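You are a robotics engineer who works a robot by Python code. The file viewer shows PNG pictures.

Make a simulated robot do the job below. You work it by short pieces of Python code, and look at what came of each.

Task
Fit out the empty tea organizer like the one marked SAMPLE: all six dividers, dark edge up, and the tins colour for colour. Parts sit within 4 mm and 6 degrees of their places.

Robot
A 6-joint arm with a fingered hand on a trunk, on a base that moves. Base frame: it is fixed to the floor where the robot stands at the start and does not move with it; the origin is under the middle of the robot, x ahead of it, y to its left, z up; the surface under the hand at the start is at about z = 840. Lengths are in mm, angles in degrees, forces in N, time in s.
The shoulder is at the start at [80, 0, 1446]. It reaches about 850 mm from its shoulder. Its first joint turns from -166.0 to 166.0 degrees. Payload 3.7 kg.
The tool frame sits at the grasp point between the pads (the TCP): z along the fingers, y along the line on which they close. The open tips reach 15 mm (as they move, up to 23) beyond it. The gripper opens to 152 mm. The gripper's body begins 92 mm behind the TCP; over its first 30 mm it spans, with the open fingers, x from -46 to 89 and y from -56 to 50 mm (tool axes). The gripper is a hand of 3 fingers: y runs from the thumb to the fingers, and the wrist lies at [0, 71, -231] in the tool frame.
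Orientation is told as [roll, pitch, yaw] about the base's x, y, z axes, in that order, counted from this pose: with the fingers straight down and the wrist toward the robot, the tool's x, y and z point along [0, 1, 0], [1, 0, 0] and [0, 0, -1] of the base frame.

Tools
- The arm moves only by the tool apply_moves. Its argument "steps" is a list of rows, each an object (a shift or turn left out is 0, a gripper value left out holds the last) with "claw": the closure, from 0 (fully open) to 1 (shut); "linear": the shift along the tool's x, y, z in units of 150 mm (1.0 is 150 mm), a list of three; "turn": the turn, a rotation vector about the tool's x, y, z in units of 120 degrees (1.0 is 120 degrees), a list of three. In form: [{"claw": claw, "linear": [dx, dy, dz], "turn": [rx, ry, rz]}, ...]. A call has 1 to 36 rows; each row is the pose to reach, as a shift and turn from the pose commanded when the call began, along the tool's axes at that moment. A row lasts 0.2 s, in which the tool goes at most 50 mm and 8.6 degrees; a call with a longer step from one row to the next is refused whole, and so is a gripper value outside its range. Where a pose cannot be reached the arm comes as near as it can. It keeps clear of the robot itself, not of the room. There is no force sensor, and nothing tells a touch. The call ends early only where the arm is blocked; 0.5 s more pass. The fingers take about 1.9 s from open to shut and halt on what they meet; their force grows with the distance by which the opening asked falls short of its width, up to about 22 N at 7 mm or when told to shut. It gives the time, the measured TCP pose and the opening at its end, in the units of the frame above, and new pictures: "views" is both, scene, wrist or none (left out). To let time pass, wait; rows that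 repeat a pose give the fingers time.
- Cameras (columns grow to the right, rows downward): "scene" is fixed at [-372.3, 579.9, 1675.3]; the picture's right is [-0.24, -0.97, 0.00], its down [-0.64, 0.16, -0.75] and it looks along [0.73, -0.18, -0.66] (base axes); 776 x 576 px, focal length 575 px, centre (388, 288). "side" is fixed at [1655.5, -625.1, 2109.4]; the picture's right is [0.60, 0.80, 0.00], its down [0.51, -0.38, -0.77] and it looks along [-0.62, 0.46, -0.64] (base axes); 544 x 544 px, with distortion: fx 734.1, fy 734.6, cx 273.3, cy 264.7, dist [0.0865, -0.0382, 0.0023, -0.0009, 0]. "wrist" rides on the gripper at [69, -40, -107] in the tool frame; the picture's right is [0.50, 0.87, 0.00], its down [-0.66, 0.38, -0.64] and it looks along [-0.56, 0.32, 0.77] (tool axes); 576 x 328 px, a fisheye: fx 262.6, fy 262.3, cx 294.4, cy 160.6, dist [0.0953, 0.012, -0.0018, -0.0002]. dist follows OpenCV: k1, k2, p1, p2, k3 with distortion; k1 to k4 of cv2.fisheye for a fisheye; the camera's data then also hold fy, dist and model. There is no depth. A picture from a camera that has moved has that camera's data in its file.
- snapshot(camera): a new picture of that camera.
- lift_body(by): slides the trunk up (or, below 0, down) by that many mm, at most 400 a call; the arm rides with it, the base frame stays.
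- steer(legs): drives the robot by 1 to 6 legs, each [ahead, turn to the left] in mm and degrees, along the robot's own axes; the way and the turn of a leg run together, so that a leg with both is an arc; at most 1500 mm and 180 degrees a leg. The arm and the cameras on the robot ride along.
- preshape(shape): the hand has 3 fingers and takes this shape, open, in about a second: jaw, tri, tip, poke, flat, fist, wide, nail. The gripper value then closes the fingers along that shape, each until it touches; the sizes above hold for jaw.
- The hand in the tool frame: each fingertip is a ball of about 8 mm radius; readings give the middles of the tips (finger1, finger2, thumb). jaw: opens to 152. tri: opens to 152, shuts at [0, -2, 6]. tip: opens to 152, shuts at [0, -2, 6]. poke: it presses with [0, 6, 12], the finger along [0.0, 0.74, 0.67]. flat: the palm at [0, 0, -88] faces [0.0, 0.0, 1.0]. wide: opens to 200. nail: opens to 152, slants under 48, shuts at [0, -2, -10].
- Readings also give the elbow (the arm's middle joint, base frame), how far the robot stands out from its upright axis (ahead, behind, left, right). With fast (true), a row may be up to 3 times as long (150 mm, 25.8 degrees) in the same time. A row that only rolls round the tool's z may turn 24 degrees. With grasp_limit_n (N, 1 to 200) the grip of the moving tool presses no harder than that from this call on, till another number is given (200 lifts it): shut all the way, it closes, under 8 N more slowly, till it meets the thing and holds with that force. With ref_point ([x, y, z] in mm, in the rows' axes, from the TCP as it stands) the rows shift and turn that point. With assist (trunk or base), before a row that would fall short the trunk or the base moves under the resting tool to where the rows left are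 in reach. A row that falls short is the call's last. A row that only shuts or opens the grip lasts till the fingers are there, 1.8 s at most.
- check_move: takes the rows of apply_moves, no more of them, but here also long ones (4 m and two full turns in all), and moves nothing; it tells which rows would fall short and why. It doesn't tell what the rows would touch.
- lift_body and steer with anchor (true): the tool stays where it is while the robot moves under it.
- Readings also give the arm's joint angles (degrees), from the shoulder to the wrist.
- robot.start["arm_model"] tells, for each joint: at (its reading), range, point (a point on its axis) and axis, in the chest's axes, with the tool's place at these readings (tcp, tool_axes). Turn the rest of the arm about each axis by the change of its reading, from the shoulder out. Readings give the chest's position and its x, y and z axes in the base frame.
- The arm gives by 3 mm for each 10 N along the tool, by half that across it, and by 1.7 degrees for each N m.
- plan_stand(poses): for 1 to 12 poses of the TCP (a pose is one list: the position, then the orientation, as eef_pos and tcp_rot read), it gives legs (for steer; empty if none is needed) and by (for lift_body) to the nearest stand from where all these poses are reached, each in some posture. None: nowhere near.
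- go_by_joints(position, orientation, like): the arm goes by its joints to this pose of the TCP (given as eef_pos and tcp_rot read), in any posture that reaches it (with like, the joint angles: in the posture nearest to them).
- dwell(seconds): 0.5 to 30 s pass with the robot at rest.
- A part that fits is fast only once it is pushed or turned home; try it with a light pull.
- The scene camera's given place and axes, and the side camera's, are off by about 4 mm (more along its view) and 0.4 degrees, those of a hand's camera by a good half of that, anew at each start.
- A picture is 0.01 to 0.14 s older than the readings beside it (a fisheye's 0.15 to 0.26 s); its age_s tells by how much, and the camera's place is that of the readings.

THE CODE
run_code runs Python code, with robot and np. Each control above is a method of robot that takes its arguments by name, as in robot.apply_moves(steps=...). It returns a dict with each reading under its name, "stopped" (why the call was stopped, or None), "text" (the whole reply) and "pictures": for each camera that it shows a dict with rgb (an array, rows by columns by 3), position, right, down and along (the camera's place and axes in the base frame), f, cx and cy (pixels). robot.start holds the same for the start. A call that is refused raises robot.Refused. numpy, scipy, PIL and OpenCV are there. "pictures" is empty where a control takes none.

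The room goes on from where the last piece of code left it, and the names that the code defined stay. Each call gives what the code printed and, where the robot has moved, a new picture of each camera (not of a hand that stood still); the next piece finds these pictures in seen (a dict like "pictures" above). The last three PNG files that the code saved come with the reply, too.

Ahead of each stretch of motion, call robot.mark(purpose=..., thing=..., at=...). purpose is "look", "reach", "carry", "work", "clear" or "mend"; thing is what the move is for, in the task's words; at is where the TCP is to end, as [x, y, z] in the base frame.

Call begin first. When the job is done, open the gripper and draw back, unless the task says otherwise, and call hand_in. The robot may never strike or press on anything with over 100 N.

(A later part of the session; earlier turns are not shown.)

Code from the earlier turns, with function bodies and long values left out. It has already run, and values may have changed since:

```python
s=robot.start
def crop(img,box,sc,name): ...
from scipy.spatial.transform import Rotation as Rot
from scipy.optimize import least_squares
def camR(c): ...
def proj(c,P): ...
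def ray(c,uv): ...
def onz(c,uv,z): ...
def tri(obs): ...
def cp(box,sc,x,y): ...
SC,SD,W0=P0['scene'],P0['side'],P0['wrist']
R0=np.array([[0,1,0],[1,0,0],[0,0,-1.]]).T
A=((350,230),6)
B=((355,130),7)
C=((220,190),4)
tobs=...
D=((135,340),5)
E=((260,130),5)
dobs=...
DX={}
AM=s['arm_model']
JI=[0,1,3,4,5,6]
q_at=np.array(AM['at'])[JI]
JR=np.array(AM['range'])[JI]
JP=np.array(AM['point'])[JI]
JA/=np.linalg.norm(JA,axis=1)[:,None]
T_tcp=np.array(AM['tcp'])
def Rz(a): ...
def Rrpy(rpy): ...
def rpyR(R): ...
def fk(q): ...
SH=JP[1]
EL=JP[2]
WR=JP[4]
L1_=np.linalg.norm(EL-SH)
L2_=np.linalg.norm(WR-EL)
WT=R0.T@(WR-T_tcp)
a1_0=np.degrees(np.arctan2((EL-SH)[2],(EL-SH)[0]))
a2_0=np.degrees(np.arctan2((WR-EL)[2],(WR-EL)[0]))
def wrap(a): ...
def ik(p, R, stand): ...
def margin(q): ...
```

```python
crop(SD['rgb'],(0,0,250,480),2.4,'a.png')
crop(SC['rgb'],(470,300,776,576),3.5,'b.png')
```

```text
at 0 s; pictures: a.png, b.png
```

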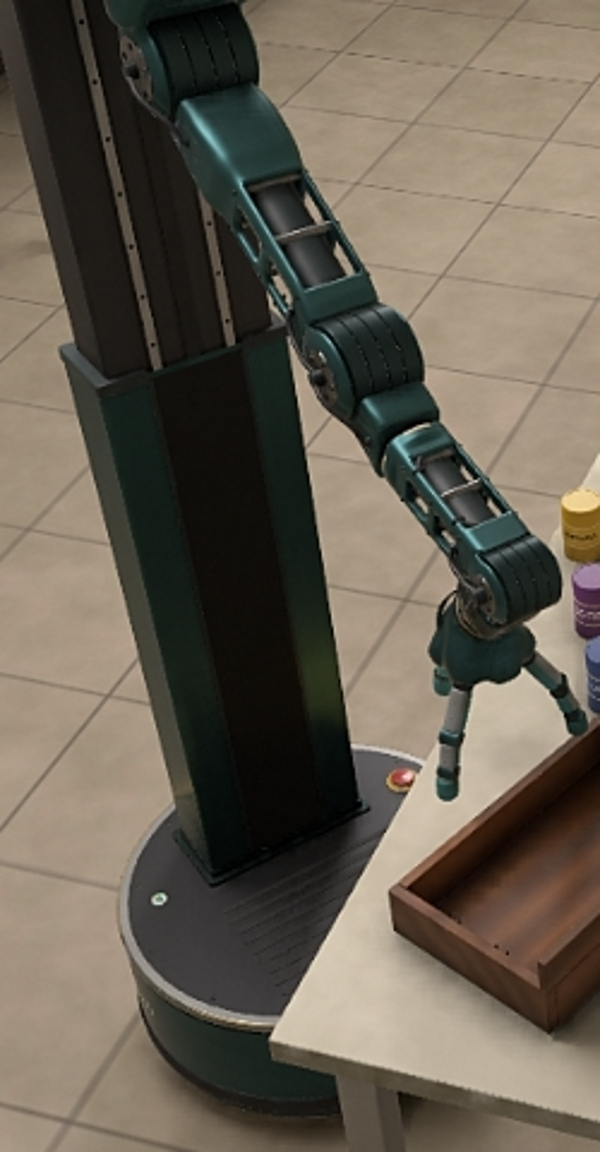

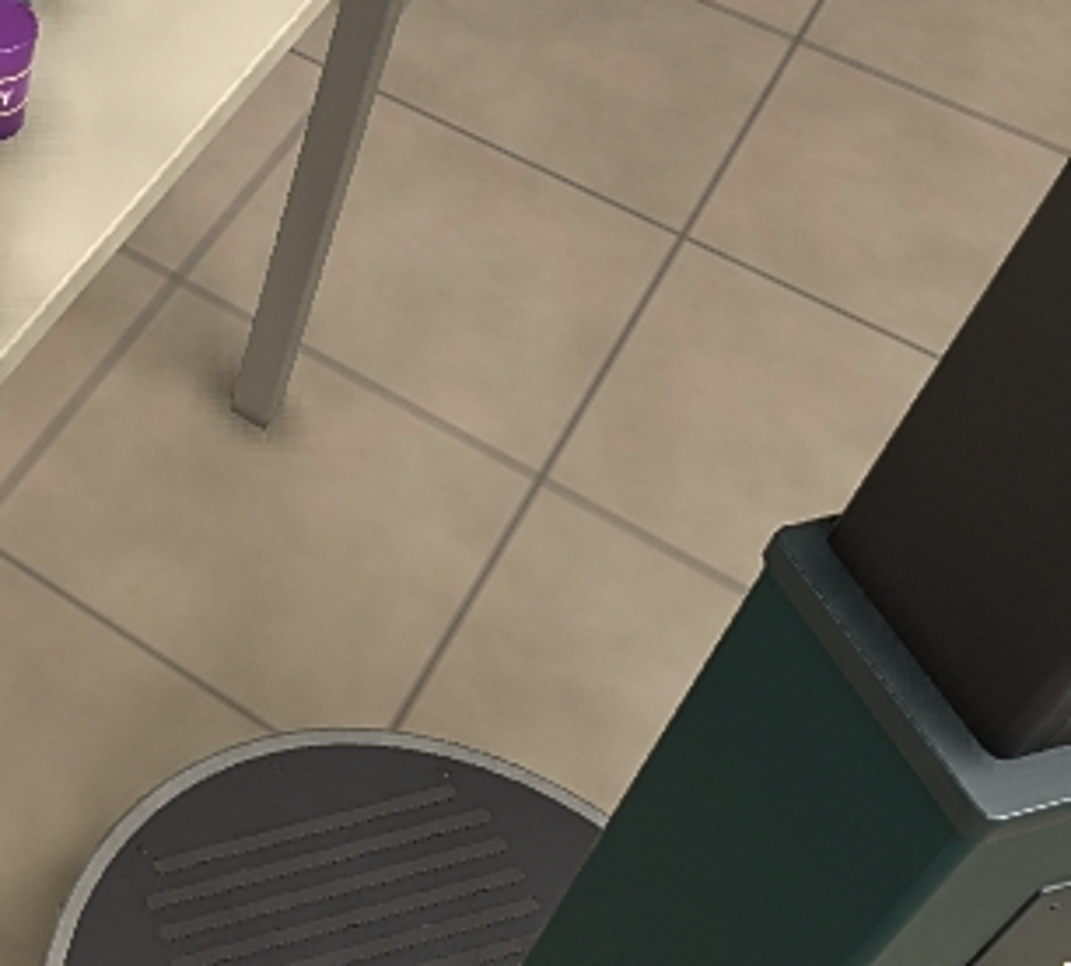

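```python
F=((0,0),2.4);G=((470,300),3.5)
print('col top FL',tri([(SD,cp(*F,285,322)),(SC,cp(*G,775,535))]))
for z in (1020,1050,1080):
    print(z,[onz(SD,cp(*F,*p),z) for p in [(285,322),(105,385),(60,347)]],onz(SC,cp(*G,990,818),z))
for z in (200,250,300):
    print(z,[onz(SD,cp(*F,*p),z) for p in [(370,807),(212,885),(173,835),(120,900),(240,1025)]])
print('leg',onz(SC,cp(*G,265,428),0),onz(SC,cp(*G,232,408),0))
n_=np.array([np.cos(np.radians(37.5)),np.sin(np.radians(37.5))]); u_=np.array([-n_[1],n_[0]])
def uv(p): return np.array([np.dot(p[:2],u_),np.dot(p[:2],n_)])
def xy(u,v): return u*u_+v*n_
print(uv(onz(SC,cp(*G,265,428),0)),uv(np.array([675.6,-316.3])))
TIN={k:tri([(SC,a),(SD,b)])[0] for k,(a,b) in tobs.items()}
for k in TIN: print(k,uv(TIN[k]))
# sample case corners
Hs=((170,130),5)
for n,a,b in [('top FL',(470,712),(588,240)),('top FR',(1040,340),(470,600)),('top BR',(695,52),(912,553)),('top BL',(92,362),(983,180))]:
    X,r=tri([(SC,cp(*Hs,*a)),(SD,cp(*E,*b))]); print(n,X,uv(X),r)
X=onz(SC,cp(*Hs,470,1008),843);print(X,uv(X)); X=onz(SC,cp(*Hs,1010,612),843);print(X,uv(X))
```

```text
col top FL (array([ -75.8,  122. , 1060.7]), [array([0.8, 0.2]), array([2. , 0.2])])
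1020 [array([-145.4,  149.8, 1020. ]), array([-137. ,  -83.8, 1020. ]), array([-247.7,  -91.6, 1020. ])] [-166.8   92.  1020. ]
1050 [array([ -95.8,  128.5, 1050. ]), array([ -87.6,  -98.7, 1050. ]), array([-195.2, -106.3, 1050. ])] [-176.3  114.3 1050. ]
1080 [array([ -46.2,  107.1, 1080. ]), array([ -38.2, -113.6, 1080. ]), array([-142.8, -121. , 1080. ])] [-185.7  136.7 1080. ]
200 [array([-119.3,  155.2,  200. ]), array([-117.9, -102.8,  200. ]), array([-243.3, -105.1,  200. ]), array([-170.2, -218.5,  200. ]), array([ 132.2, -181.7,  200. ])]
250 [array([-72.8, 134.8, 250. ]), array([ -71.5, -116.5,  250. ]), array([-193.5, -118.7,  250. ]), array([-122.4, -229.2,  250. ]), array([ 172.1, -193.3,  250. ])]
300 [array([-26.4, 114.3, 300. ]), array([ -25. , -130.2,  300. ]), array([-143.8, -132.3,  300. ]), array([ -74.6, -239.8,  300. ]), array([ 212. , -204.9,  300. ])]
leg [ 668.  -244.4    0. ] [ 698.3 -222.7    0. ]
[-600.5  381.2] [-662.2  343.4]
Y1 [ 83.6 390.7]
Y2 [136.8 471.8]
P1 [-47.6 446.5]
B1 [ 46.3 610.4]
R1 [-42.5 548.2]
B2 [-160.8  497.4]
R2 [-133.8  589.7]
Y3 [-106.6  671.8]
B3 [-215.   804.7]
P2 [-312.3  893. ]
P3 [-392.7  748.8]
G1 [-416.7  847.3]
G2 [-479.5  744.7]
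G3 [-532.5  895.6]
R3 [-565.9  794. ]
top FL [ 468.5  607.8 1009.6] [197.  741.7] [array([-1.4, -0.7]), array([-0.9,  0.5])]
top FR [ 664.8  349.  1008.7] [-127.8  739.9] [array([-1.2, -0.6]), array([-1.1,  0.5])]
top BR [ 823.7  469.  1080.3] [-129.4  938.9] [array([-0.9, -0.6]), array([-0.9,  0.6])]
top BL [ 626.9  728.1 1080.5] [196.  940.6] [array([-1.6, -1.1]), array([-1.1,  0.9])]
[485.1 627.5 843. ] [202.5 766.9]
[689.2 357.3 843. ] [-136.1  764.3]
at 0 s; pictures: none, as the robot has not moved
```

```python
def Rtool(yaw,tilt=0):
    # tilt>0: fingers lean toward tool +x
    return Rrpy([0,0,yaw])@Rot.from_euler('y',tilt,degrees=True).as_matrix()
def ik_fast(p,R,sh,H):
    # sh: shoulder xy ; returns q2,q3,J4,J5,J6 (independent of heading) and azimuth
    w=np.array(p)+R@WT-np.array([sh[0],sh[1],H]); az=np.arctan2(w[1],w[0]); r=np.hypot(w[0],w[1]); d=np.hypot(r,w[2])
    c=(d*d-L1_**2-L2_**2)/(2*L1_*L2_)
    if abs(c)>1: return None
    e=np.arccos(c); a1=np.arctan2(w[2],r)-np.arctan2(L2_*np.sin(e),L1_+L2_*np.cos(e))
    q2=q_at[1]+np.degrees(a1)-a1_0; q3=q_at[2]+np.degrees(e)-(a2_0-a1_0)
    ph=np.radians(q2+q3-90); x=np.array([np.cos(az)*np.cos(ph),np.sin(az)*np.cos(ph),np.sin(ph)]); y=np.array([np.sin(az),-np.cos(az),0]); z=np.cross(x,y)
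    a=R@np.array([0,-0.6427,0.7661]); q5=-np.degrees(np.arccos(np.clip(a@x,-1,1)))
    y5=np.cross(a,x); y5/=np.linalg.norm(y5); q4=np.degrees(np.arctan2(y5@z,y5@y))
    yt=-R[:,0]; q6=np.degrees(np.arctan2(np.cross(y5,yt)@a,y5@yt))
    return np.array([np.degrees(az),q2,q3,q4,q5,q6,H+L1_*np.sin(a1)])
print(ik_fast([540,0,920],Rtool(60),(80,0),1445),ik([540,0,920],Rtool(60),(0,0,0,1445))[0])
def okq(q,m=3): 
    return q is not None and -60<q[1]<120 and 24<q[2]<147-m and abs(q[3])<160 and q[4]>-115+m and q[4]<-12 and abs(q[5])<172-m and q[6]>1040
BC=np.array([686.,3.]); BY=14.9
def bxy(a,b): # a toward back, b toward left
    return BC+Rz(BY)[:2,:2]@np.array([a,b])
DC={k:((DX[k+'b']+DX[k+'a'])/2)[:2] for k in ['L1','S1','L2','S2','S3','S4']}; DC['L1']=np.array([280.,713.5])
Hs_=np.arange(1200,1480,10)
def Hrange(poses,sh):
    g=[H for H in Hs_ if all(okq(ik_fast(p,R,sh,H)) for p,R in poses)]
    return (g[0],g[-1]) if g else None
def divposes(opt,t):
    ps={}
    yr,yb,sg=(37.5,-165,1) if opt=='A' else (217.5,15,-1)
    ps['Lr']=[([*DC[k],z],Rtool(yr,sg*t)) for k in ('L1','L2') for z in (892,985)]
    ps['Lb']=[([*bxy(a,0),z],Rtool(yb,sg*t)) for a in (-29,29) for z in (895,985)]
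    return ps
Sp={'Sr':[([*DC[k],z],Rtool(217.5)) for k in ('S1','S4') for z in (892,985)],'Sb':[([*bxy(0,b),z],Rtool(105)) for b in (-87,87) for z in (895,985)]}
for v in (200,260,320,380):
  for u in (-60,0,60,120):
    sh=xy(u,v); out=[Hrange(Sp['Sr'],sh),Hrange(Sp['Sb'],sh)]
    o=[]
    for opt in 'AB':
        for t in (0,15):
            ps=divposes(opt,t); o.append((opt,t,Hrange(ps['Lr'],sh),Hrange(ps['Lb'],sh)))
    print(u,v,out,str(o).replace('np.int64',''))
```

```text
[   7.    38.4   48.5  -33.1 -110.3  -58.2 1199.4] [  -7.    38.5   48.5  -33.1 -110.2  -58.1]
-60 200 [(np.int64(1290), np.int64(1320)), (np.int64(1370), np.int64(1460))] [('A', 0, None, ((1350), (1470))), ('A', 15, None, ((1360), (1470))), ('B', 0, None, None), ('B', 15, ((1290), (1350)), None)]
0 200 [(np.int64(1340), np.int64(1420)), (np.int64(1310), np.int64(1380))] [('A', 0, None, ((1320), (1450))), ('A', 15, None, ((1340), (1470))), ('B', 0, ((1290), (1360)), None), ('B', 15, ((1330), (1430)), None)]
60 200 [(np.int64(1360), np.int64(1470)), None] [('A', 0, None, ((1270), (1370))), ('A', 15, None, ((1310), (1420))), ('B', 0, ((1330), (1440)), None), ('B', 15, ((1350), (1470)), None)]
120 200 [(np.int64(1380), np.int64(1470)), None] [('A', 0, None, None), ('A', 15, None, ((1260), (1320))), ('B', 0, ((1350), (1470)), None), ('B', 15, ((1370), (1470)), None)]
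-60 260 [(np.int64(1320), np.int64(1400)), (np.int64(1390), np.int64(1470))] [('A', 0, None, ((1370), (1470))), ('A', 15, None, ((1380), (1470))), ('B', 0, ((1260), (1350)), None), ('B', 15, ((1320), (1430)), None)]
0 260 [(np.int64(1360), np.int64(1470)), (np.int64(1340), np.int64(1440))] [('A', 0, None, ((1340), (1470))), ('A', 15, None, ((1360), (1470))), ('B', 0, ((1320), (1440)), None), ('B', 15, ((1350), (1470)), None)]
60 260 [(np.int64(1380), np.int64(1470)), (np.int64(1300), np.int64(1340))] [('A', 0, None, ((1300), (1430))), ('A', 15, None, ((1330), (1470))), ('B', 0, ((1350), (1470)), None), ('B', 15, ((1370), (1470)), None)]
120 260 [(np.int64(1390), np.int64(1470)), None] [('A', 0, None, ((1240), (1310))), ('A', 15, None, ((1290), (1390))), ('B', 0, ((1370), (1470)), None), ('B', 15, ((1380), (1470)), None)]
-60 320 [(np.int64(1360), np.int64(1450)), (np.int64(1400), np.int64(1470))] [('A', 0, None, ((1370), (1470))), ('A', 15, None, ((1380), (1470))), ('B', 0, ((1290), (1410)), None), ('B', 15, ((1340), (1470)), None)]
0 320 [(np.int64(1400), np.int64(1470)), (np.int64(1360), np.int64(1470))] [('A', 0, None, ((1350), (1470))), ('A', 15, None, ((1370), (1470))), ('B', 0, ((1330), (1470)), None), ('B', 15, ((1360), (1470)), None)]
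60 320 [(np.int64(1420), np.int64(1470)), (np.int64(1330), np.int64(1400))] [('A', 0, None, ((1320), (1470))), ('A', 15, None, ((1350), (1470))), ('B', 0, ((1360), (1470)), None), ('B', 15, ((1380), (1470)), None)]
120 320 [(np.int64(1430), np.int64(1470)), None] [('A', 0, None, ((1260), (1370))), ('A', 15, None, ((1310), (1440))), ('B', 0, ((1380), (1470)), None), ('B', 15, ((1390), (1470)), None)]
-60 380 [(np.int64(1400), np.int64(1470)), (np.int64(1390), np.int64(1470))] [('A', 0, None, ((1380), (1470))), ('A', 15, None, ((1390), (1470))), ('B', 0, ((1310), (1460)), None), ('B', 15, ((1350), (1470)), None)]
0 380 [(np.int64(1440), np.int64(1470)), (np.int64(1370), np.int64(1470))] [('A', 0, None, ((1360), (1470))), ('A', 15, None, ((1380), (1470))), ('B', 0, ((1350), (1470)), None), ('B', 15, ((1370), (1470)), None)]
60 380 [(np.int64(1460), np.int64(1470)), (np.int64(1350), np.int64(1440))] [('A', 0, None, ((1330), (1470))), ('A', 15, None, ((1360), (1470))), ('B', 0, ((1380), (1470)), None), ('B', 15, ((1380), (1470)), None)]
120 380 [None, None] [('A', 0, None, ((1280), (1400))), ('A', 15, None, ((1320), (1470))), ('B', 0, ((1390), (1470)), None), ('B', 15, ((1390), (1470)), None)]
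at 0 s; pictures: none, as the robot has not moved
```

```python
def hr(poses,sh):
    r=Hrange(poses,sh); return '   --    ' if r is None else '%d-%d'%r
for v in (260,320,380,420):
  for u in (-100,-50,0,50):
    sh=xy(u,v); line=f'{u:4d} {v} '
    for t in (0,15,25,35):
        ps=divposes('A',t)['Lr']
        line+=f'| t{t}: '+hr(ps[:2],sh)+' '+hr(ps[2:],sh)+' '
    print(line)
for v in (260,320,380,420):
  for u in (-100,-50,0,50):
    sh=xy(u,v); line=f'{u:4d} {v} '
    for t in (0,15,25):
        ps=divposes('A',t)['Lr']
        line+=f'| t{t}: '+' '.join(hr([p],sh) for p in ps)+' '
    print(line)
```

```text
-100 260 | t0:    --        --     | t15:    --        --     | t25:    --     1350-1350 | t35:    --     1330-1370 
 -50 260 | t0:    --        --     | t15:    --        --     | t25:    --        --     | t35:    --     1400-1430 
   0 260 | t0:    --        --     | t15:    --        --     | t25:    --        --     | t35:    --     1450-1470 
  50 260 | t0:    --        --     | t15:    --        --     | t25:    --        --     | t35:    --        --     
-100 320 | t0:    --        --     | t15:    --        --     | t25:    --     1380-1420 | t35: 1320-1340 1340-1440 
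 -50 320 | t0:    --        --     | t15:    --     1450-1450 | t25:    --     1430-1470 | t35: 1390-1390 1400-1470 
   0 320 | t0:    --        --     | t15:    --        --     | t25:    --        --     | t35: 1440-1440 1450-1470 
  50 320 | t0:    --        --     | t15:    --        --     | t25:    --        --     | t35:    --        --     
-100 380 | t0:    --        --     | t15:    --     1400-1440 | t25: 1370-1390 1370-1470 | t35: 1340-1410 1330-1470 
 -50 380 | t0:    --        --     | t15:    --     1460-1470 | t25: 1430-1450 1430-1470 | t35: 1400-1460 1380-1470 
   0 380 | t0:    --        --     | t15:    --        --     | t25:    --     1470-1470 | t35: 1450-1470 1430-1470 
  50 380 | t0:    --        --     | t15:    --        --     | t25:    --        --     | t35:    --        --     
-100 420 | t0:    --        --     | t15:    --     1400-1470 | t25: 1380-1430 1370-1470 | t35: 1340-1450 1350-1470 
 -50 420 | t0:    --        --     | t15: 1460-1460 1450-1470 | t25: 1430-1470 1410-1470 | t35: 1400-1470 1370-1470 
   0 420 | t0:    --        --     | t15:    --        --     | t25:    --     1450-1470 | t35: 1450-1470 1410-1470 
  50 420 | t0:    --        --     | t15:    --        --     | t25:    --        --     | t35:    --     1450-1470 
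-100 260 | t0:    --        --        --        --     | t15:    --        --     1250-1290 1350-1380 | t25:    --        --     1260-1350 1350-1440 
 -50 260 | t0:    --        --        --        --     | t15:    --        --     1330-1380 1430-1470 | t25: 1250-1260 1340-1350 1330-1410 1420-1470 
   0 260 | t0:    --        --     1370-1370 1460-1470 | t15: 1300-1300 1390-1390 1390-1440    --     | t25: 1320-1340 1410-1430 1380-1460 1470-1470 
  50 260 | t0:    --        --     1420-1440    --     | t15: 1360-1370 1450-1460 1430-1470    --     | t25: 1370-1390 1460-1470 1420-1470    --     
-100 320 | t0:    --        --        --        --     | t15: 1210-1210 1300-1300 1300-1380 1390-1470 | t25: 1240-1300 1330-1390 1280-1420 1380-1470 
 -50 320 | t0:    --        --     1350-1370 1440-1460 | t15: 1310-1340 1400-1430 1360-1450 1450-1470 | t25: 1310-1380 1410-1470 1340-1470 1430-1470 
   0 320 | t0:    --        --     1410-1440    --     | t15: 1370-1400 1460-1470 1410-1470    --     | t25: 1370-1430 1460-1470 1390-1470    --     
  50 320 | t0: 1400-1400    --     1450-1470    --     | t15: 1420-1450    --     1440-1470    --     | t25: 1410-1470    --     1430-1470    --     
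-100 380 | t0:    --        --     1310-1350 1400-1440 | t15: 1280-1340 1380-1440 1310-1440 1400-1470 | t25: 1280-1390 1370-1470 1310-1470 1370-1470 
 -50 380 | t0: 1330-1330 1420-1430 1380-1430 1470-1470 | t15: 1350-1420 1440-1470 1360-1470 1460-1470 | t25: 1340-1450 1430-1470 1340-1470 1430-1470 
   0 380 | t0: 1390-1420    --     1430-1470    --     | t15: 1400-1470    --     1410-1470    --     | t25: 1390-1470    --     1380-1470 1470-1470 
  50 380 | t0: 1440-1470    --     1460-1470    --     | t15: 1440-1470    --     1440-1470    --     | t25: 1430-1470    --     1420-1470    --     
-100 420 | t0: 1270-1280 1370-1370 1320-1380 1420-1470 | t15: 1300-1390 1400-1470 1310-1470 1400-1470 | t25: 1280-1430 1380-1470 1330-1470 1370-1470 
 -50 420 | t0: 1360-1390 1450-1470 1380-1460    --     | t15: 1360-1460 1460-1470 1360-1470 1450-1470 | t25: 1340-1470 1430-1470 1350-1470 1410-1470 
   0 420 | t0: 1410-1460    --     1430-1470    --     | t15: 1410-1470    --     1400-1470    --     | t25: 1390-1470    --     1370-1470 1450-1470 
  50 420 | t0: 1460-1470    --     1460-1470    --     | t15: 1450-1470    --     1430-1470    --     | t25: 1430-1470    --     1400-1470    --
at 0 s; pictures: none, as the robot has not moved
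```

```python
def divposes2(t):
    ps={}
    ps['Lr']=[([*DC[k],z],Rtool(37.5,t)) for k in ('L1','L2') for z in (892,950)]
    ps['Lb']=[([*bxy(a,0),z],Rtool(-165,t)) for a in (-29,29) for z in (895,975)]
    return ps
Sp={'Sr':[([*DC[k],z],Rtool(217.5)) for k in ('S1','S4') for z in (892,950)],'Sb':[([*bxy(0,b),z],Rtool(105)) for b in (-87,87) for z in (895,975)]}
def tinH(k,sh):
    d=TIN[k][:2]-sh; az=np.degrees(np.arctan2(d[1],d[0]))
    return hr([([*TIN[k][:2],z],Rtool(az+150)) for z in (922,1010)],sh)
for v in (360,390,420):
  for u in (-150,-120,-90,-60):
    sh=xy(u,v); line=f'{u:4d} {v} '
    for t in (10,20):
        ps=divposes2(t); line+=f'| t{t}: '+hr(ps['Lr'],sh)+' '+hr(ps['Lb'],sh)+' '
    line+='| S '+hr(Sp['Sr'],sh)+' '+hr(Sp['Sb'],sh)+' | '+' '.join(k+' '+tinH(k,sh) for k in ('G3','R3','Y3','B1','Y2'))
    line+=' | cells '+' '.join(hr([([*bxy(a,b),z],Rtool(yw)) for z in (927,1015) for a in (-58,0,58)],sh) for b,yw in ((-116,135),(0,135),(58,135)))
    print(line)
```

```text
-150 360 | t10:    --     1390-1470 | t20:    --     1390-1470 | S 1250-1300 1440-1470 | G3 1200-1240 R3 1210-1420 Y3 1390-1470 B1 1390-1470 Y2 1390-1470 | cells    --     1410-1470 1440-1470
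-120 360 | t10:    --     1390-1470 | t20:    --     1390-1470 | S 1290-1380 1420-1470 | G3    --     R3 1200-1370 Y3 1390-1470 B1 1390-1470 Y2 1390-1470 | cells    --     1390-1470 1410-1470
 -90 360 | t10:    --     1390-1470 | t20:    --     1390-1470 | S 1330-1430 1400-1470 | G3    --     R3 1200-1300 Y3 1390-1470 B1 1390-1470 Y2 1420-1470 | cells    --     1390-1470 1390-1470
 -60 360 | t10:    --     1380-1470 | t20: 1400-1400 1390-1470 | S 1360-1470 1380-1470 | G3    --     R3    --     Y3 1390-1470 B1 1400-1470 Y2 1450-1470 | cells    --     1390-1470 1390-1470
-150 390 | t10:    --     1390-1470 | t20: 1290-1290 1390-1470 | S 1270-1330 1430-1470 | G3 1200-1340 R3 1240-1460 Y3 1390-1470 B1 1390-1470 Y2 1390-1470 | cells    --     1430-1470 1460-1470
-120 390 | t10:    --     1390-1470 | t20: 1330-1350 1390-1470 | S 1310-1390 1420-1470 | G3 1200-1270 R3 1210-1420 Y3 1390-1470 B1 1400-1470 Y2 1400-1470 | cells    --     1410-1470 1440-1470
 -90 390 | t10:    --     1390-1470 | t20: 1370-1400 1390-1470 | S 1350-1440 1400-1470 | G3    --     R3 1200-1370 Y3 1390-1470 B1 1420-1470 Y2 1440-1470 | cells    --     1450-1470 1410-1470
 -60 390 | t10:    --     1390-1470 | t20: 1400-1440 1390-1470 | S 1370-1470 1380-1470 | G3    --     R3 1200-1290 Y3 1390-1470 B1 1430-1470 Y2 1460-1470 | cells    --        --     1390-1470
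-150 420 | t10:    --     1390-1470 | t20: 1290-1330 1400-1470 | S 1280-1350 1420-1470 | G3 1200-1400 R3 1270-1470 Y3 1420-1470 B1 1400-1470 Y2 1390-1470 | cells    --        --     1470-1470
-120 420 | t10:    --     1390-1470 | t20: 1330-1390 1390-1470 | S 1330-1410 1410-1470 | G3 1200-1350 R3 1240-1450 Y3 1420-1470 B1 1420-1470 Y2 1410-1470 | cells    --        --     1450-1470
 -90 420 | t10:    --     1390-1470 | t20: 1370-1430 1390-1470 | S 1360-1460 1390-1470 | G3 1200-1280 R3 1200-1410 Y3 1420-1470 B1 1440-1470 Y2 1440-1470 | cells    --        --     1420-1470
 -60 420 | t10: 1420-1430 1390-1470 | t20: 1400-1460 1390-1470 | S 1390-1470 1390-1470 | G3    --     R3 1200-1350 Y3 1420-1470 B1 1460-1470 Y2 1470-1470 | cells    --        --     1450-1470
at 0 s; pictures: none, as the robot has not moved
```

```python
P_={'Lr':[([*DC[k],z],Rtool(-82.5)) for k in ('L1','L2') for z in (892,965)],
'Lb':[([*bxy(a,0),z],Rtool(-105)) for a in (-29,29) for z in (895,965)],
'Sr':[([*DC[k],z],Rtool(-22.5)) for k in ('S1','S4') for z in (892,965)],
'Sb':[([*bxy(0,b),z],Rtool(-135)) for b in (-87,87) for z in (895,965)],
'mid':[([*xy(0,610),985],Rtool(-94))]}
for v in (180,210,240,270):
  for u in (-40,-15,10,35):
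    sh=xy(u,v); line=f'{u:4d} {v} '
    line+=' '.join(k+' '+hr(p,sh) for k,p in P_.items())
    line+=' | J6 %.0f'%ik_fast([*DC['L2'],892],Rtool(-82.5),sh,1360)[5]
    line+=' | cells '+' '.join(hr([([*bxy(a,b),z],Rtool(-105)) for z in (927,1015) for a in (-58,0,58)],sh) for b in (116,58,0,-58))
    print(line)
```

```text
-40 180 Lr 1280-1290 Lb 1350-1380 Sr    --     Sb 1320-1400 mid 1330-1470 | J6 164 | cells 1410-1450    --        --        --    
 -15 180 Lr 1280-1340 Lb    --     Sr    --     Sb 1310-1360 mid 1330-1470 | J6 163 | cells 1410-1420    --        --        --    
  10 180 Lr 1300-1370 Lb    --     Sr    --     Sb 1300-1300 mid 1330-1470 | J6 161 | cells    --        --        --        --    
  35 180 Lr 1310-1400 Lb    --     Sr 1340-1360 Sb    --     mid 1330-1470 | J6 160 | cells    --        --        --        --    
 -40 210 Lr    --     Lb 1380-1420 Sr    --     Sb 1340-1430 mid 1350-1470 | J6 168 | cells 1440-1470 1450-1450    --        --    
 -15 210 Lr 1350-1390 Lb 1370-1380 Sr 1330-1350 Sb 1330-1390 mid 1350-1470 | J6 166 | cells 1440-1460    --        --        --    
  10 210 Lr 1320-1420 Lb    --     Sr 1340-1380 Sb 1310-1340 mid 1350-1470 | J6 165 | cells 1430-1430    --        --        --    
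  35 210 Lr 1330-1440 Lb    --     Sr 1350-1410 Sb    --     mid 1350-1470 | J6 163 | cells    --        --        --        --    
 -40 240 Lr    --     Lb 1410-1440 Sr 1330-1360 Sb 1350-1450 mid 1360-1470 | J6 171 | cells 1460-1470    --        --        --    
 -15 240 Lr    --     Lb 1400-1410 Sr 1340-1400 Sb 1340-1410 mid 1360-1470 | J6 170 | cells 1460-1470    --        --        --    
  10 240 Lr 1400-1460 Lb    --     Sr 1350-1420 Sb 1330-1360 mid 1360-1470 | J6 168 | cells 1460-1460    --        --        --    
  35 240 Lr 1340-1470 Lb    --     Sr 1360-1450 Sb    --     mid 1370-1470 | J6 166 | cells    --        --        --        --    
 -40 270 Lr    --     Lb 1430-1470 Sr 1340-1410 Sb 1360-1470 mid 1370-1470 | J6 175 | cells    --        --        --        --    
 -15 270 Lr    --     Lb 1420-1430 Sr 1350-1440 Sb 1350-1430 mid 1370-1470 | J6 173 | cells    --        --        --        --    
  10 270 Lr    --     Lb    --     Sr 1360-1460 Sb 1340-1390 mid 1370-1470 | J6 171 | cells    --        --        --        --    
  35 270 Lr 1450-1470 Lb    --     Sr 1370-1470 Sb 1320-1330 mid 1380-1470 | J6 169 | cells    --        --        --        --
at 0 s; pictures: none, as the robot has not moved
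```

```python
from scipy.spatial.transform import Slerp
ST={'r':s}; LOG=[]
def pose():
    r=ST['r']; return np.array(r['eef_pos'],float),Rrpy(r['tcp_rot'])
def stand():
    r=ST['r']; c=r['chest position']; ax=r['chest axes'][0]
    return (c[0],c[1],np.degrees(np.arctan2(ax[1],ax[0])),c[2])
def shoulder():
    x,y,h,H=stand(); return np.array([x,y])+80*np.array([np.cos(np.radians(h)),np.sin(np.radians(h))])
def qnow(): return np.array(ST['r']['joint angles'])[JI]
def fkw(q,st=None):
    st=st or stand(); p,R=fk(q); Rb=Rz(st[2]); return Rb@p+np.array([st[0],st[1],st[3]]),Rb@R
def ang(Ra,Rb): return np.degrees(np.linalg.norm(Rot.from_matrix(Ra.T@Rb).as_rotvec()))
def slerp(Ra,Rb,t): return Ra@Rot.from_rotvec(Rot.from_matrix(Ra.T@Rb).as_rotvec()*t).as_matrix()
def seg(a,b,mm=45,deg=8.0,n=None):
    (pa,Ra),(pb,Rb)=a,b; pa=np.array(pa,float); pb=np.array(pb,float)
    n=n or max(1,int(np.ceil(max(np.linalg.norm(pb-pa)/mm,ang(Ra,Rb)/deg)-1e-9)))
    return [(pa+(pb-pa)*i/n,slerp(Ra,Rb,i/n)) for i in range(1,n+1)]
def resample(dense,mm=45,deg=8.0):
    c=[0]
    for a,b in zip(dense[:-1],dense[1:]): c.append(c[-1]+max(np.linalg.norm(b[0]-a[0])/mm,ang(a[1],b[1])/deg,1e-9))
    c=np.array(c); n=max(1,int(np.ceil(c[-1]))); out=[]
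    for t in np.linspace(0,c[-1],n+1)[1:]:
        i=min(np.searchsorted(c,t,side='right')-1,len(c)-2); f=(t-c[i])/(c[i+1]-c[i])
        out.append((dense[i][0]*(1-f)+dense[i+1][0]*f,slerp(dense[i][1],dense[i+1][1],f)))
    return out
def torows(path,claws,base):
    p0,Rb=base; rows=[]
    for (p,R),c in zip(path,claws):
        r={'linear':[float(x) for x in Rb.T@(p-p0)/150],'turn':[float(x) for x in np.degrees(Rot.from_matrix(Rb.T@R).as_rotvec())/120]}
        if c is not None: r['claw']=float(np.clip(c,0,1))
        rows.append(r)
    return rows
def audit(path,verbose=False,H=None):
    sh=shoulder(); H=H or stand()[3]; Q=[]; bad=[]
    for i,(p,R) in enumerate(path):
        q=ik_fast(p,R,sh,H)
        if verbose: print(i,p,rpyR(R),q)
        if q is None or q[4]<-114.5 or abs(q[5])>171 or q[2]>146 or q[2]<17 or q[1]<-64: bad.append(i)
        if q is not None: Q.append(q)
    Q=np.array(Q); print('rows',len(path),'bad',bad,'min',Q.min(0),'max',Q.max(0)); return not bad
def show(r):
    print('t',r['clock'],'pos',r['eef_pos'],'rot',r['tcp_rot'],'w',r['gripper_width'],'q',r['joint angles'],'H',r['chest position'],'stopped',r['stopped']); print('  tips',r['fingertips'])
def upd(r):
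    ST['r']=r; LOG.append(r); show(r); return r
def run(path,claws=None,base=None,**kw):
    if claws is None or np.isscalar(claws): claws=[claws]*len(path)
    base=base or pose()
    r=robot.apply_moves(steps=torows(path,claws,base),**kw); ST['cmd']=path[-1]
    return upd(r)
def cw(w): return 1-w/152
q0=qnow(); q1=ik([500,0,1050],Rtool(-135),stand())[0]; print(q0,q1)
dense=[fkw(q0+(q1-q0)*t) for t in np.linspace(0,1,80)]
dp=pose()[0]-dense[0][0]; dense=[(p+dp*(1-t)+np.array([0,0,1.])*0,R) for (p,R),t in zip(dense,np.linspace(0,1,80))]
path=resample(dense); audit(path,True)
print(robot.check_move(steps=torows(path,[None]*len(path),pose()))['text'])
f=lambda x: x[1]*np.array([np.cos(np.radians(x[0]/2)),np.sin(np.radians(x[0]/2))])+80*np.array([np.cos(np.radians(x[0])),np.sin(np.radians(x[0]))])-xy(-17,208)
o=least_squares(f,[45,130]).x; print(o,o[1]*np.radians(o[0]/2)/np.sin(np.radians(o[0]/2)))
```

```text
[   0.    50.3   24.9    0.  -115.2    0. ] [   7.7   20.3  110.2   31.5 -101.6  141.8]
0 [551.1  -8.1 924.1] [-2.7 -3.4 -6.2] [  -0.4   48.6   29.7    1.5 -114.8    7.  1245.9]
1 [561.9 -16.2 926.4] [ -4.6  -6.9 -12.4] [  -0.8   47.1   33.8    3.1 -114.1   14.  1239. ]
2 [570.7 -24.1 929.8] [ -6.  -10.4 -18.9] [  -1.2   45.7   37.9    4.7 -113.4   21.1 1232.1]
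3 [577.5 -31.7 934.3] [ -6.6 -13.6 -25.6] [  -1.5   44.2   42.1    6.3 -112.7   28.2 1225.2]
4 [582.3 -38.7 939.6] [ -6.7 -16.6 -32.6] [  -1.9   42.7   46.4    7.8 -111.9   35.3 1218.4]
5 [585.  -45.1 945.5] [ -6.1 -19.2 -39.9] [  -2.3   41.2   50.7    9.4 -111.2   42.5 1211.7]
6 [585.9 -50.5 951.9] [ -4.9 -21.3 -47.5] [  -2.7   39.7   55.    11.  -110.5   49.8 1205.2]
7 [584.9 -54.8 958.6] [ -3.3 -22.9 -55.4] [  -3.1   38.1   59.4   12.7 -109.8   57.1 1198.7]
8 [582.3 -57.9 965.5] [ -1.4 -23.7 -63.5] [  -3.5   36.6   63.8   14.3 -109.1   64.4 1192.3]
9 [578.1 -59.5 972.5] [  0.6 -23.8 -71.7] [  -3.9   35.    68.2   15.9 -108.4   71.8 1186.1]
10 [572.6 -59.6 979.6] [  2.6 -23.2 -79.8] [  -4.3   33.5   72.7   17.6 -107.6   79.3 1180. ]
11 [565.9 -58.1 986.8] [  4.3 -21.9 -87.8] [  -4.7   31.9   77.2   19.3 -106.9   86.8 1174.1]
12 [558.3 -54.9 994.2] [  5.7 -20.  -95.5] [  -5.1   30.3   81.8   21.  -106.2   94.4 1168.3]
13 [ 549.9  -50.  1001.9] [   6.5  -17.4 -102.9] [  -5.6   28.6   86.4   22.7 -105.4  102.1 1162.7]
14 [ 540.8  -43.3 1009.9] [   6.6  -14.4 -109.9] [  -6.    27.    91.    24.4 -104.7  109.9 1157.2]
15 [ 531.3  -34.9 1018.6] [   6.1  -11.  -116.6] [  -6.4   25.3   95.7   26.1 -103.9  117.7 1152. ]
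16 [ 521.3  -24.8 1028. ] [   4.8   -7.4 -123. ] [  -6.8   23.7  100.5   27.9 -103.2  125.7 1146.9]
17 [ 510.8  -13.1 1038.4] [   2.8   -3.7 -129.1] [  -7.3   22.   105.3   29.7 -102.4  133.7 1142. ]
18 [ 500.     0.1 1050. ] [  -0.    0. -135.] [  -7.7   20.2  110.2   31.5 -101.6  141.8 1137.3]
rows 19 bad [0] min [  -7.7   20.2   29.7    1.5 -114.8    7.  1137.3] max [  -0.4   48.6  110.2   31.5 -101.6  141.8 1245.9]
every row is in reach
fingertips at the last pose, as now bent (base frame): [[522.0, -81.0, 1043.0], [418.0, 22.0, 1044.0], [559.0, 59.0, 1044.0]]
[ 47.8 133. ] 136.95477019091018
at 0 s; pictures: scene, wrist, side
```

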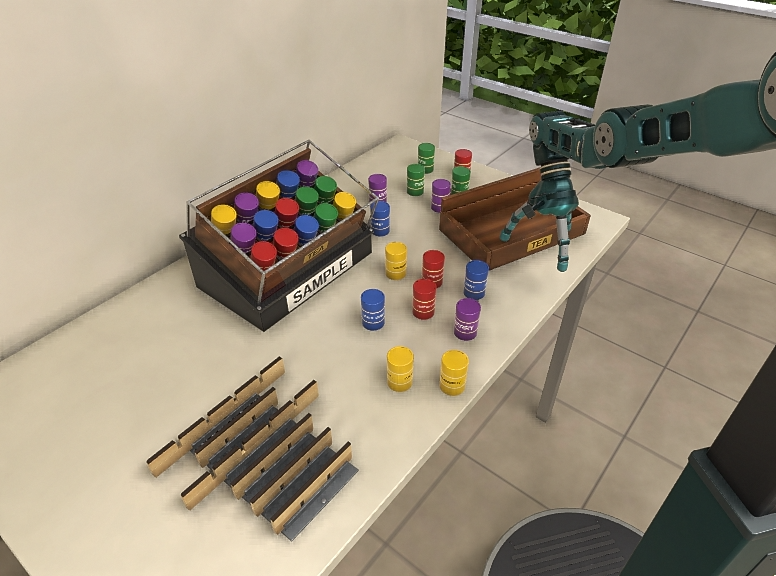

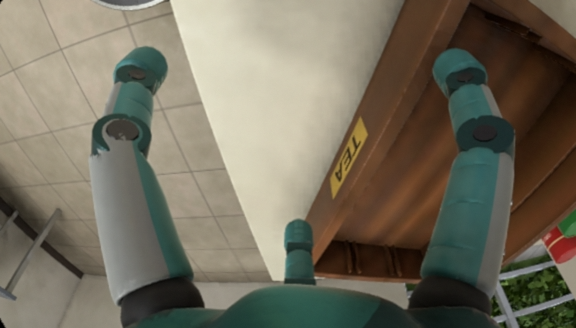

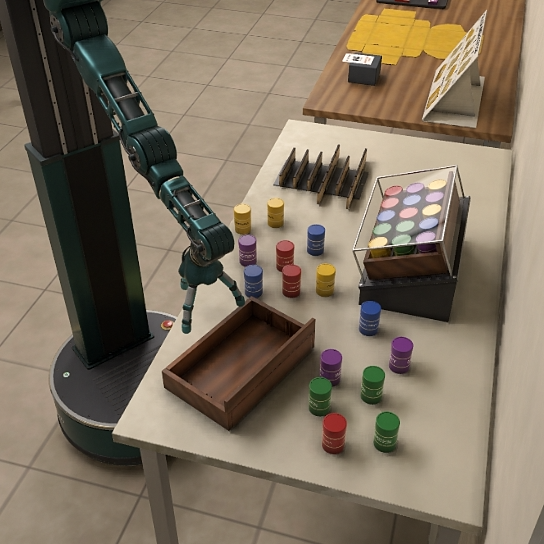

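```python
ts=np.linspace(0,1,80)
def qq(t):
    q=q0+(q1-q0)*t; q[1]+=7*(1-np.exp(-t/0.12))*(1-t); q[4]+=2*np.sin(np.pi*t); return q
dense=[fkw(qq(t)) for t in ts]; dense=[(p+dp*(1-t),R) for (p,R),t in zip(dense,ts)]
path=resample(dense); audit(path)
cl=[min(cw(40),cw(40)*(i)/12) for i in range(len(path))]
def tipsat(w):
    rho=w/2+8; z=-82+np.sqrt(96**2-(rho-46)**2)
    return np.array([[rho*.866,rho*.5,z],[-rho*.866,rho*.5,z],[0,-rho,z]])
print([round(min((p+R@t)[2] for t in tipsat(152*(1-c)))-8) for (p,R),c in zip(path,cl)])
robot.mark(purpose='reach',thing='long divider',at=[283,712,890])
r=run(path,cl,views='both')
V1=dict(r['pictures']); V1['side']=robot.snapshot(camera='side')['pictures']['side']
```

```text
rows 19 bad [0] min [  -7.7   20.2   29.1    1.3 -114.7    6.  1137.3] max [  -0.3   50.8  110.2   31.5 -101.6  141.8 1256.8]
[918, 924, 929, 933, 937, 942, 947, 952, 958, 964, 971, 978, 985, 991, 996, 1003, 1011, 1020, 1030]
t 4.5 pos [500.0, -1.8, 1048.2] rot [-0.1, 0.2, -135.0] w 39.0 q [8.0, 20.1, 0.0, 109.8, 31.8, -101.0, 141.5] H [0.6, -0.1, 1445.5] stopped None
  tips [[24.5, 14.1, 5.8], [-23.2, 13.4, 6.6], [0.2, -27.8, 5.7]]
at 4 s; pictures: scene, wrist, side
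```

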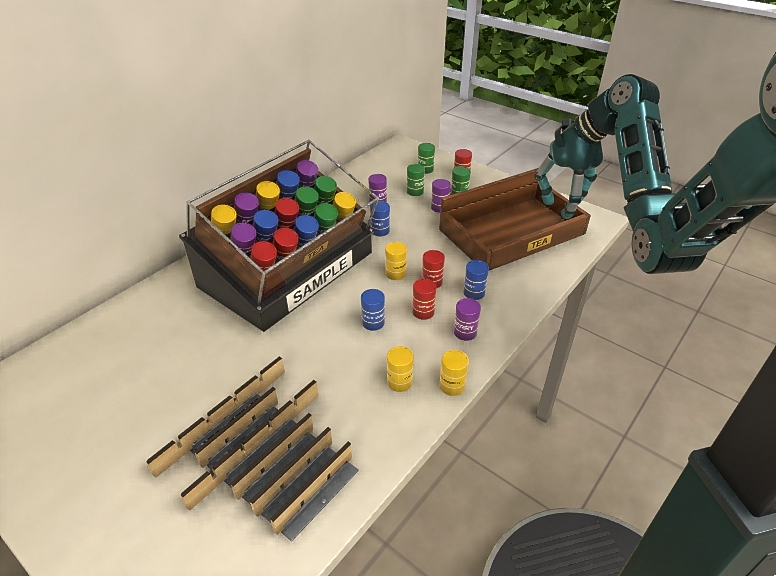

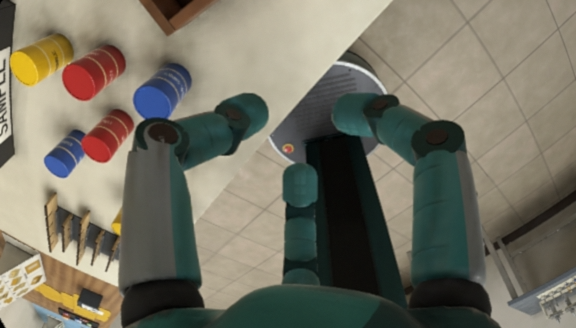

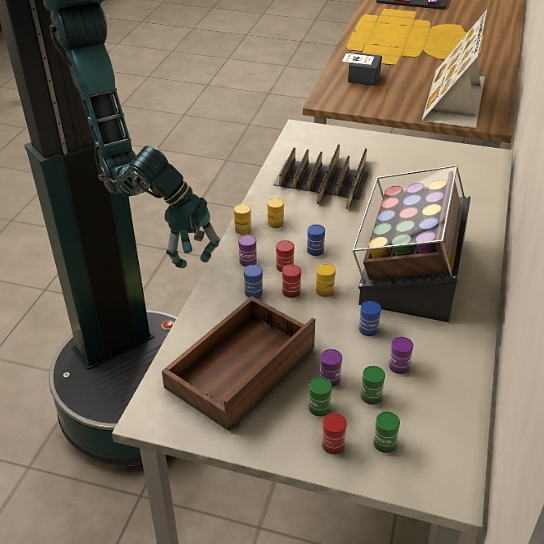

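```python
crop(V1['scene']['rgb'],(520,100,630,230),8,'a.png')
crop(V1['side']['rgb'],(150,175,240,280),10,'b.png')
crop(V1['wrist']['rgb'],(100,60,500,328),3,'c.png')
```

```text
at 4 s; pictures: a.png, b.png, c.png
```

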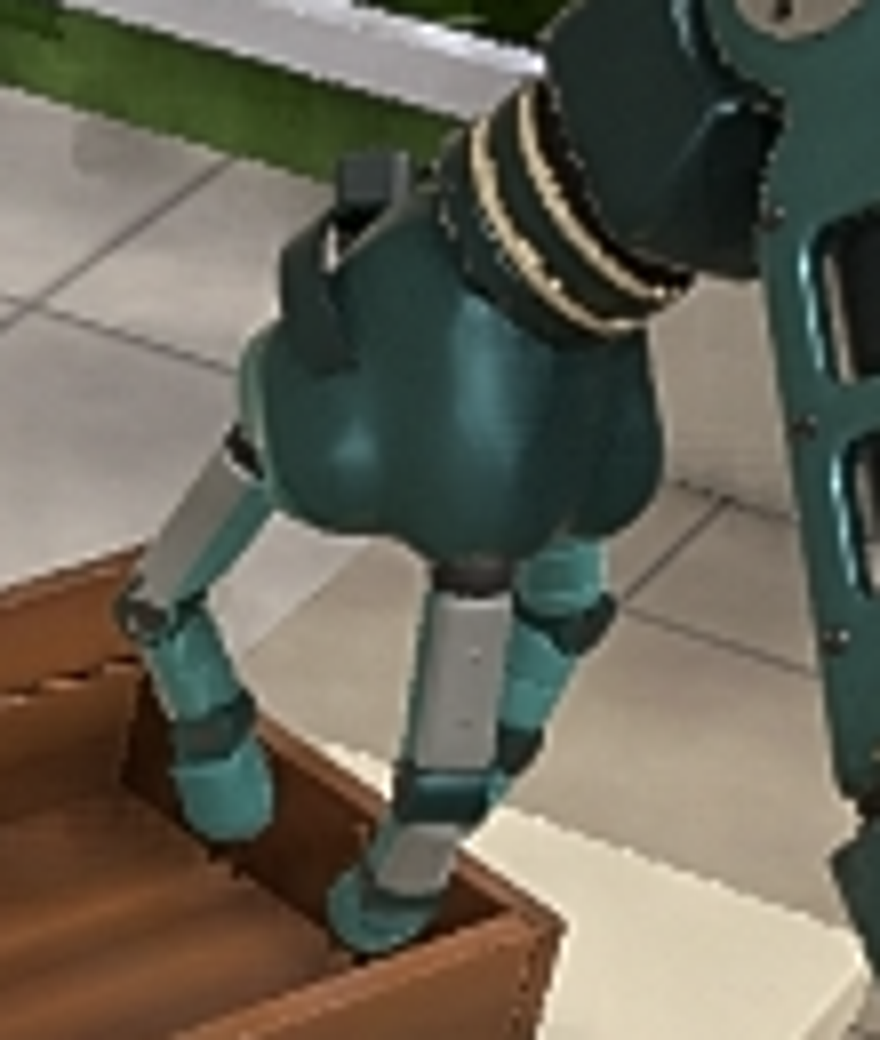

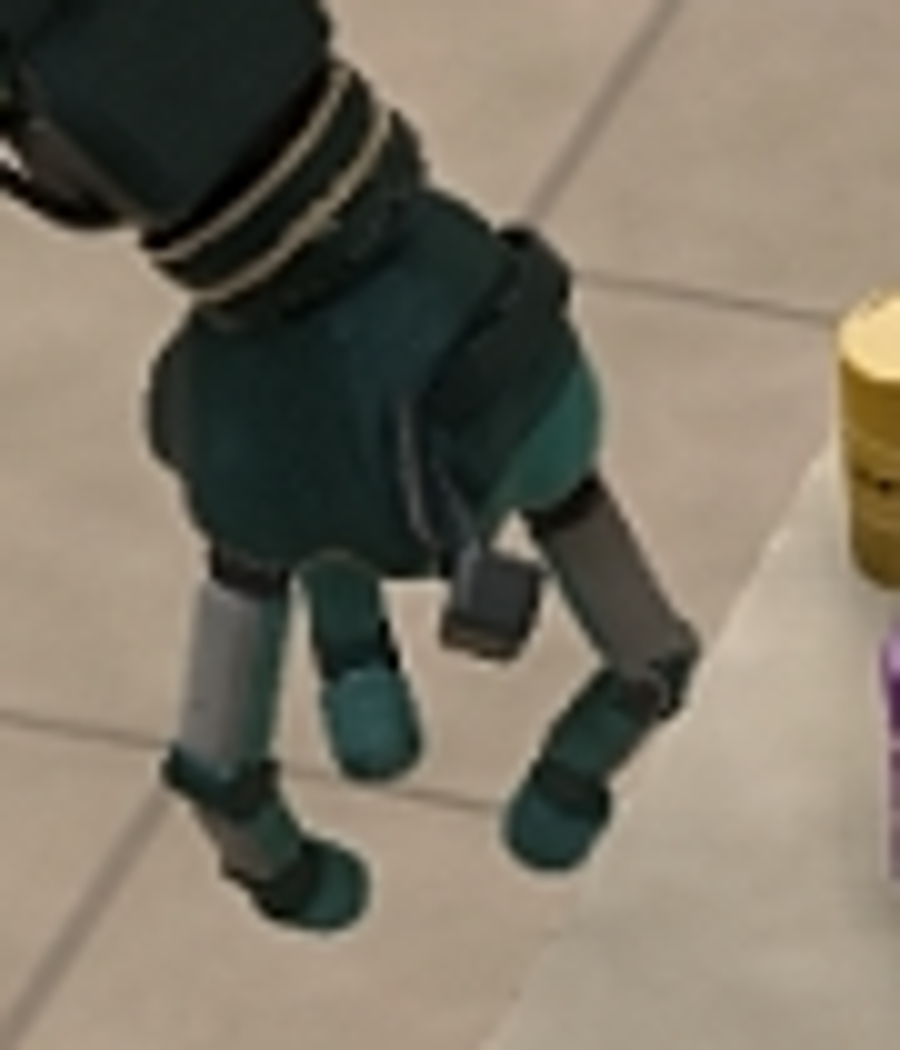

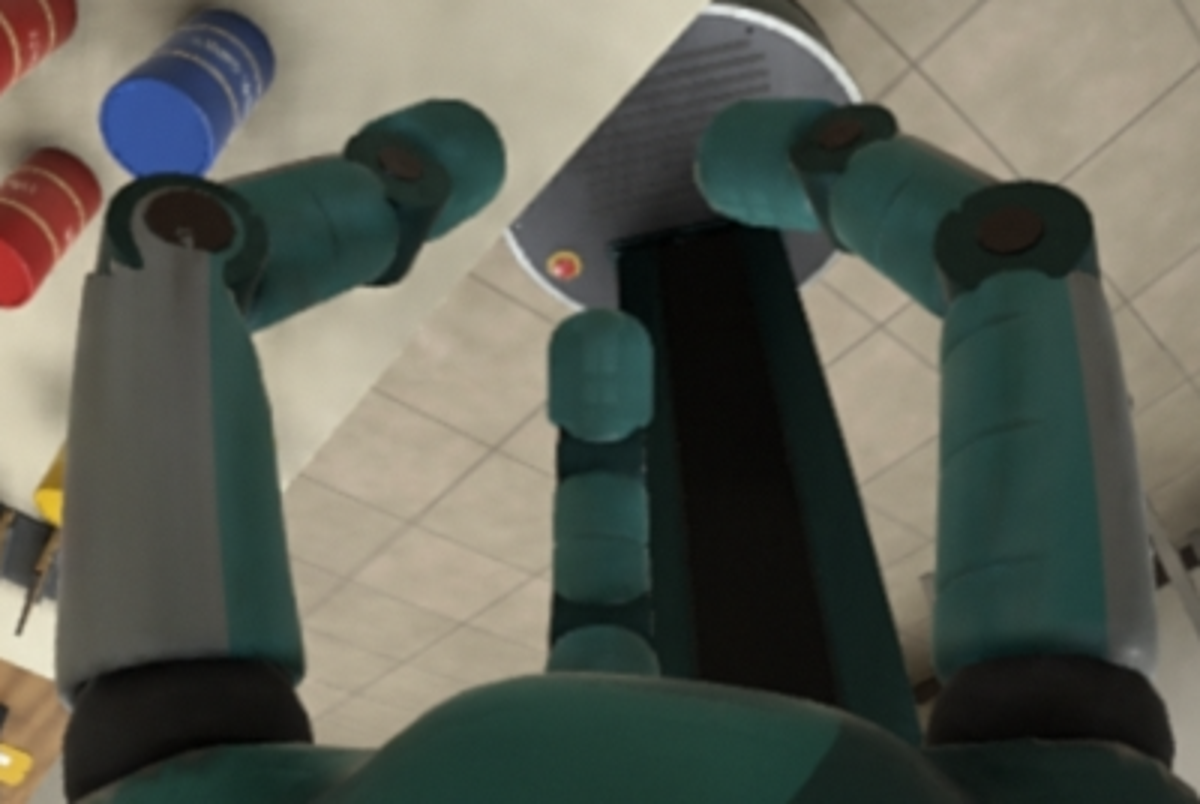

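```python
def camtool(c,r):
    p=np.array(r['eef_pos']); R=Rrpy(r['tcp_rot']); d=dict(c)
    d['position']=R.T@(c['position']-p)
    for k in ('right','down','along'): d[k]=R.T@c[k]
    return d
WT1=camtool(V1['wrist'],r); WT0=camtool(W0,s)
for w in (WT0,WT1): print(w['position'],np.round(camR(w),4).tolist())
def onplane(c,uvp,n,d):
    v=ray(c,uvp); return c['position']+v*(d-n@c['position'])/(n@v)
Wc=((100,60),3)
n1=np.array([0.5,-0.866,0]); e1=np.array([0.866,0.5,0])
for p in [(1012,228),(840,132)]:
    X=onplane(WT1,cp(*Wc,*p),n1,9); print('f1',X@e1,X[2])
for p in [(188,220),(400,162)]:
    X=onplane(WT1,cp(*Wc,*p),np.array([1.,0,0]),9); print('th',-X[1],X[2])
print(proj(WT1,r['fingertips']),[cp(*Wc,*p) for p in [(757,163),(601,362),(445,160)]])
r=upd(robot.steer(legs=[[137,47.8]])); print(r['text'])
```

```text
[  68.1  -40.6 -105.4] [[0.5002, 0.8659, -0.0013], [-0.6645, 0.3829, -0.6417], [-0.5552, 0.3219, 0.7669]]
[  68.8  -40.3 -106.4] [[0.4991, 0.8665, 0.0024], [-0.6628, 0.3835, -0.6432], [-0.5583, 0.3194, 0.7657]]
f1 56.59463666822343 -41.9854497888809
f1 45.104333554924025 -10.688254487503627
th 55.338506551550914 -39.744857460079814
th 35.77406110941007 -11.394022680788126
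[[345.4 116.4]
 [295.8 175.7]
 [247.5 116.5]] [array([351.8, 113.8]), array([299.8, 180.2]), array([247.8, 112.8])]
t 7.1 pos [468.6, 416.8, 1048.2] rot [0.0, 0.3, -88.3] w 39.0 q [7.9, 20.1, 0.0, 109.9, 31.7, -101.1, 141.6] H [124.5, 52.7, 1445.4] stopped None
  tips [[24.5, 14.1, 5.8], [-23.2, 13.4, 6.6], [0.2, -27.8, 5.7]]
clock: 7.1
eef_pos: [468.6, 416.8, 1048.2]
tcp_rot: [0.0, 0.3, -88.3]
gripper_width: 39.0
shape: jaw
fingertips: [[24.5, 14.1, 5.8], [-23.2, 13.4, 6.6], [0.2, -27.8, 5.7]]
joint angles: [7.9, 20.1, 0.0, 109.9, 31.7, -101.1, 141.6]
elbow: [299.0, 205.7, 1135.1]
trunk travel left (down, up): [-806.0, 34.0]
robot x, y, heading: [126.5, 58.5, 46.8]
stands out: [607.0, 268.0, 304.0, 304.0]
chest position: [124.5, 52.7, 1445.4]
chest axes: [[0.6864, 0.7272, 0.0005], [-0.7272, 0.6864, 0.0005], [0.0, -0.0007, 1.0]]
at 7 s; pictures: scene, wrist, side
```

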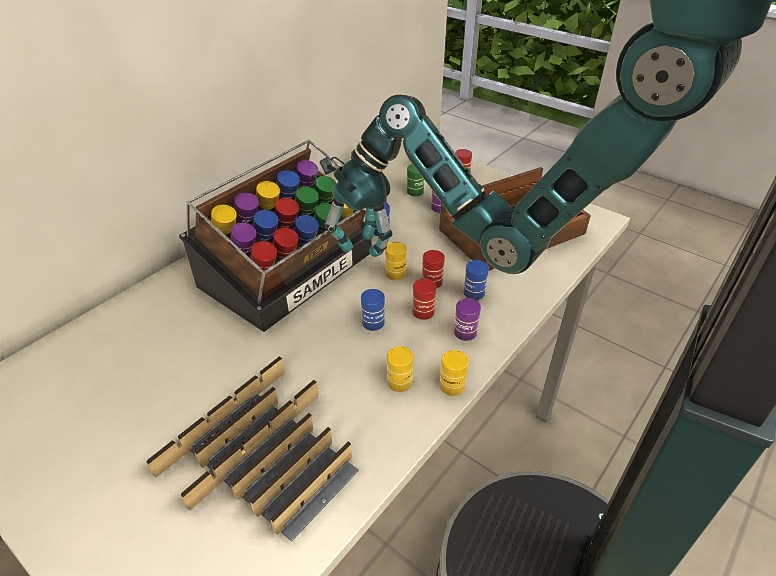

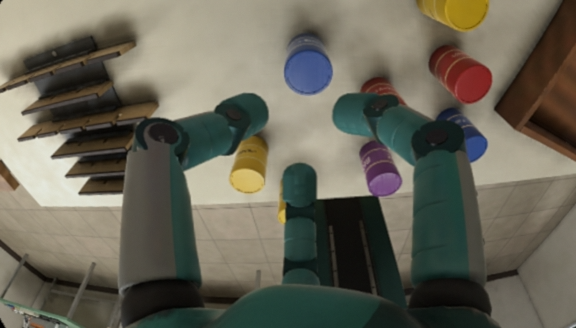

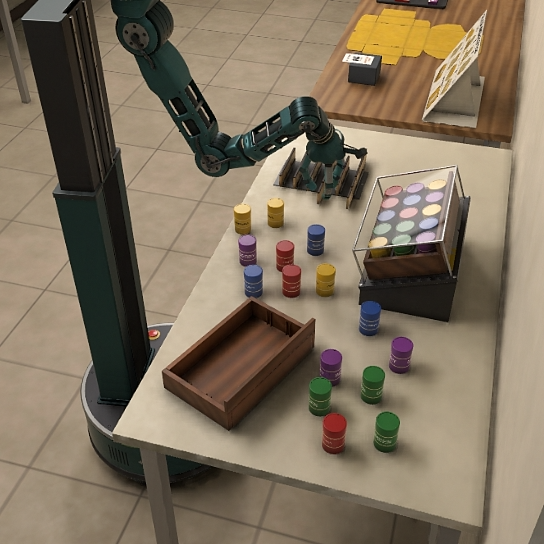

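```python
V2=dict(seen); R_V2=ST['r']
VIEWS=[(W0,s),(V1['wrist'],LOG[0]),(V2['wrist'],R_V2)]
robot.mark(purpose='reach',thing='long divider',at=[283,716,888])
upd(robot.lift_body(by=-70))
tgt=(np.array([*(DC['L1']+3.7*n_),940]),Rtool(-82.5))
a=pose(); mid=(np.array([*xy(260,650),972]),Rtool(-85))
def spline(wps,mm=45,deg=8):
    # smooth curve through way points (chord-length cubic)
    from scipy.interpolate import PchipInterpolator
    d=[0]
    for x,y in zip(wps[:-1],wps[1:]): d.append(d[-1]+max(np.linalg.norm(np.array(y[0])-x[0]),ang(x[1],y[1])*3,1e-3))
    pc=PchipInterpolator(d,np.array([w[0] for w in wps],float)); sl=Slerp(d,Rot.from_matrix([w[1] for w in wps]))
    T=np.linspace(0,d[-1],200); T[-1]=d[-1]
    return resample([(pc(t),sl(t).as_matrix()) for t in T],mm,deg)
path=spline([a,mid,tgt],40)
if audit(path): r=run(path,views='both'); VIEWS.append((r['pictures']['wrist'],r))
```

```text
t 8.5 pos [468.8, 417.3, 978.0] rot [0.0, 0.3, -88.3] w 39.0 q [7.9, 20.2, 0.0, 110.0, 31.8, -101.2, 141.6] H [124.8, 54.2, 1375.5] stopped None
  tips [[24.5, 14.1, 5.8], [-23.2, 13.4, 6.6], [0.2, -27.8, 5.7]]
rows 9 bad [] min [  44.5   21.3   46.7   14.5  -98.3  144.5 1070.1] max [  78.1   49.1  107.9   28.9  -58.4  157.4 1178.6]
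t 10.8 pos [284.2, 714.6, 940.3] rot [-0.2, 0.0, -82.4] w 39.0 q [-31.3, 49.2, 0.0, 46.9, 14.9, -58.7, 157.0] H [125.9, 53.9, 1375.5] stopped None
  tips [[24.5, 14.1, 5.8], [-23.2, 13.4, 6.6], [0.2, -27.8, 5.7]]
at 11 s; pictures: scene, wrist, side
```

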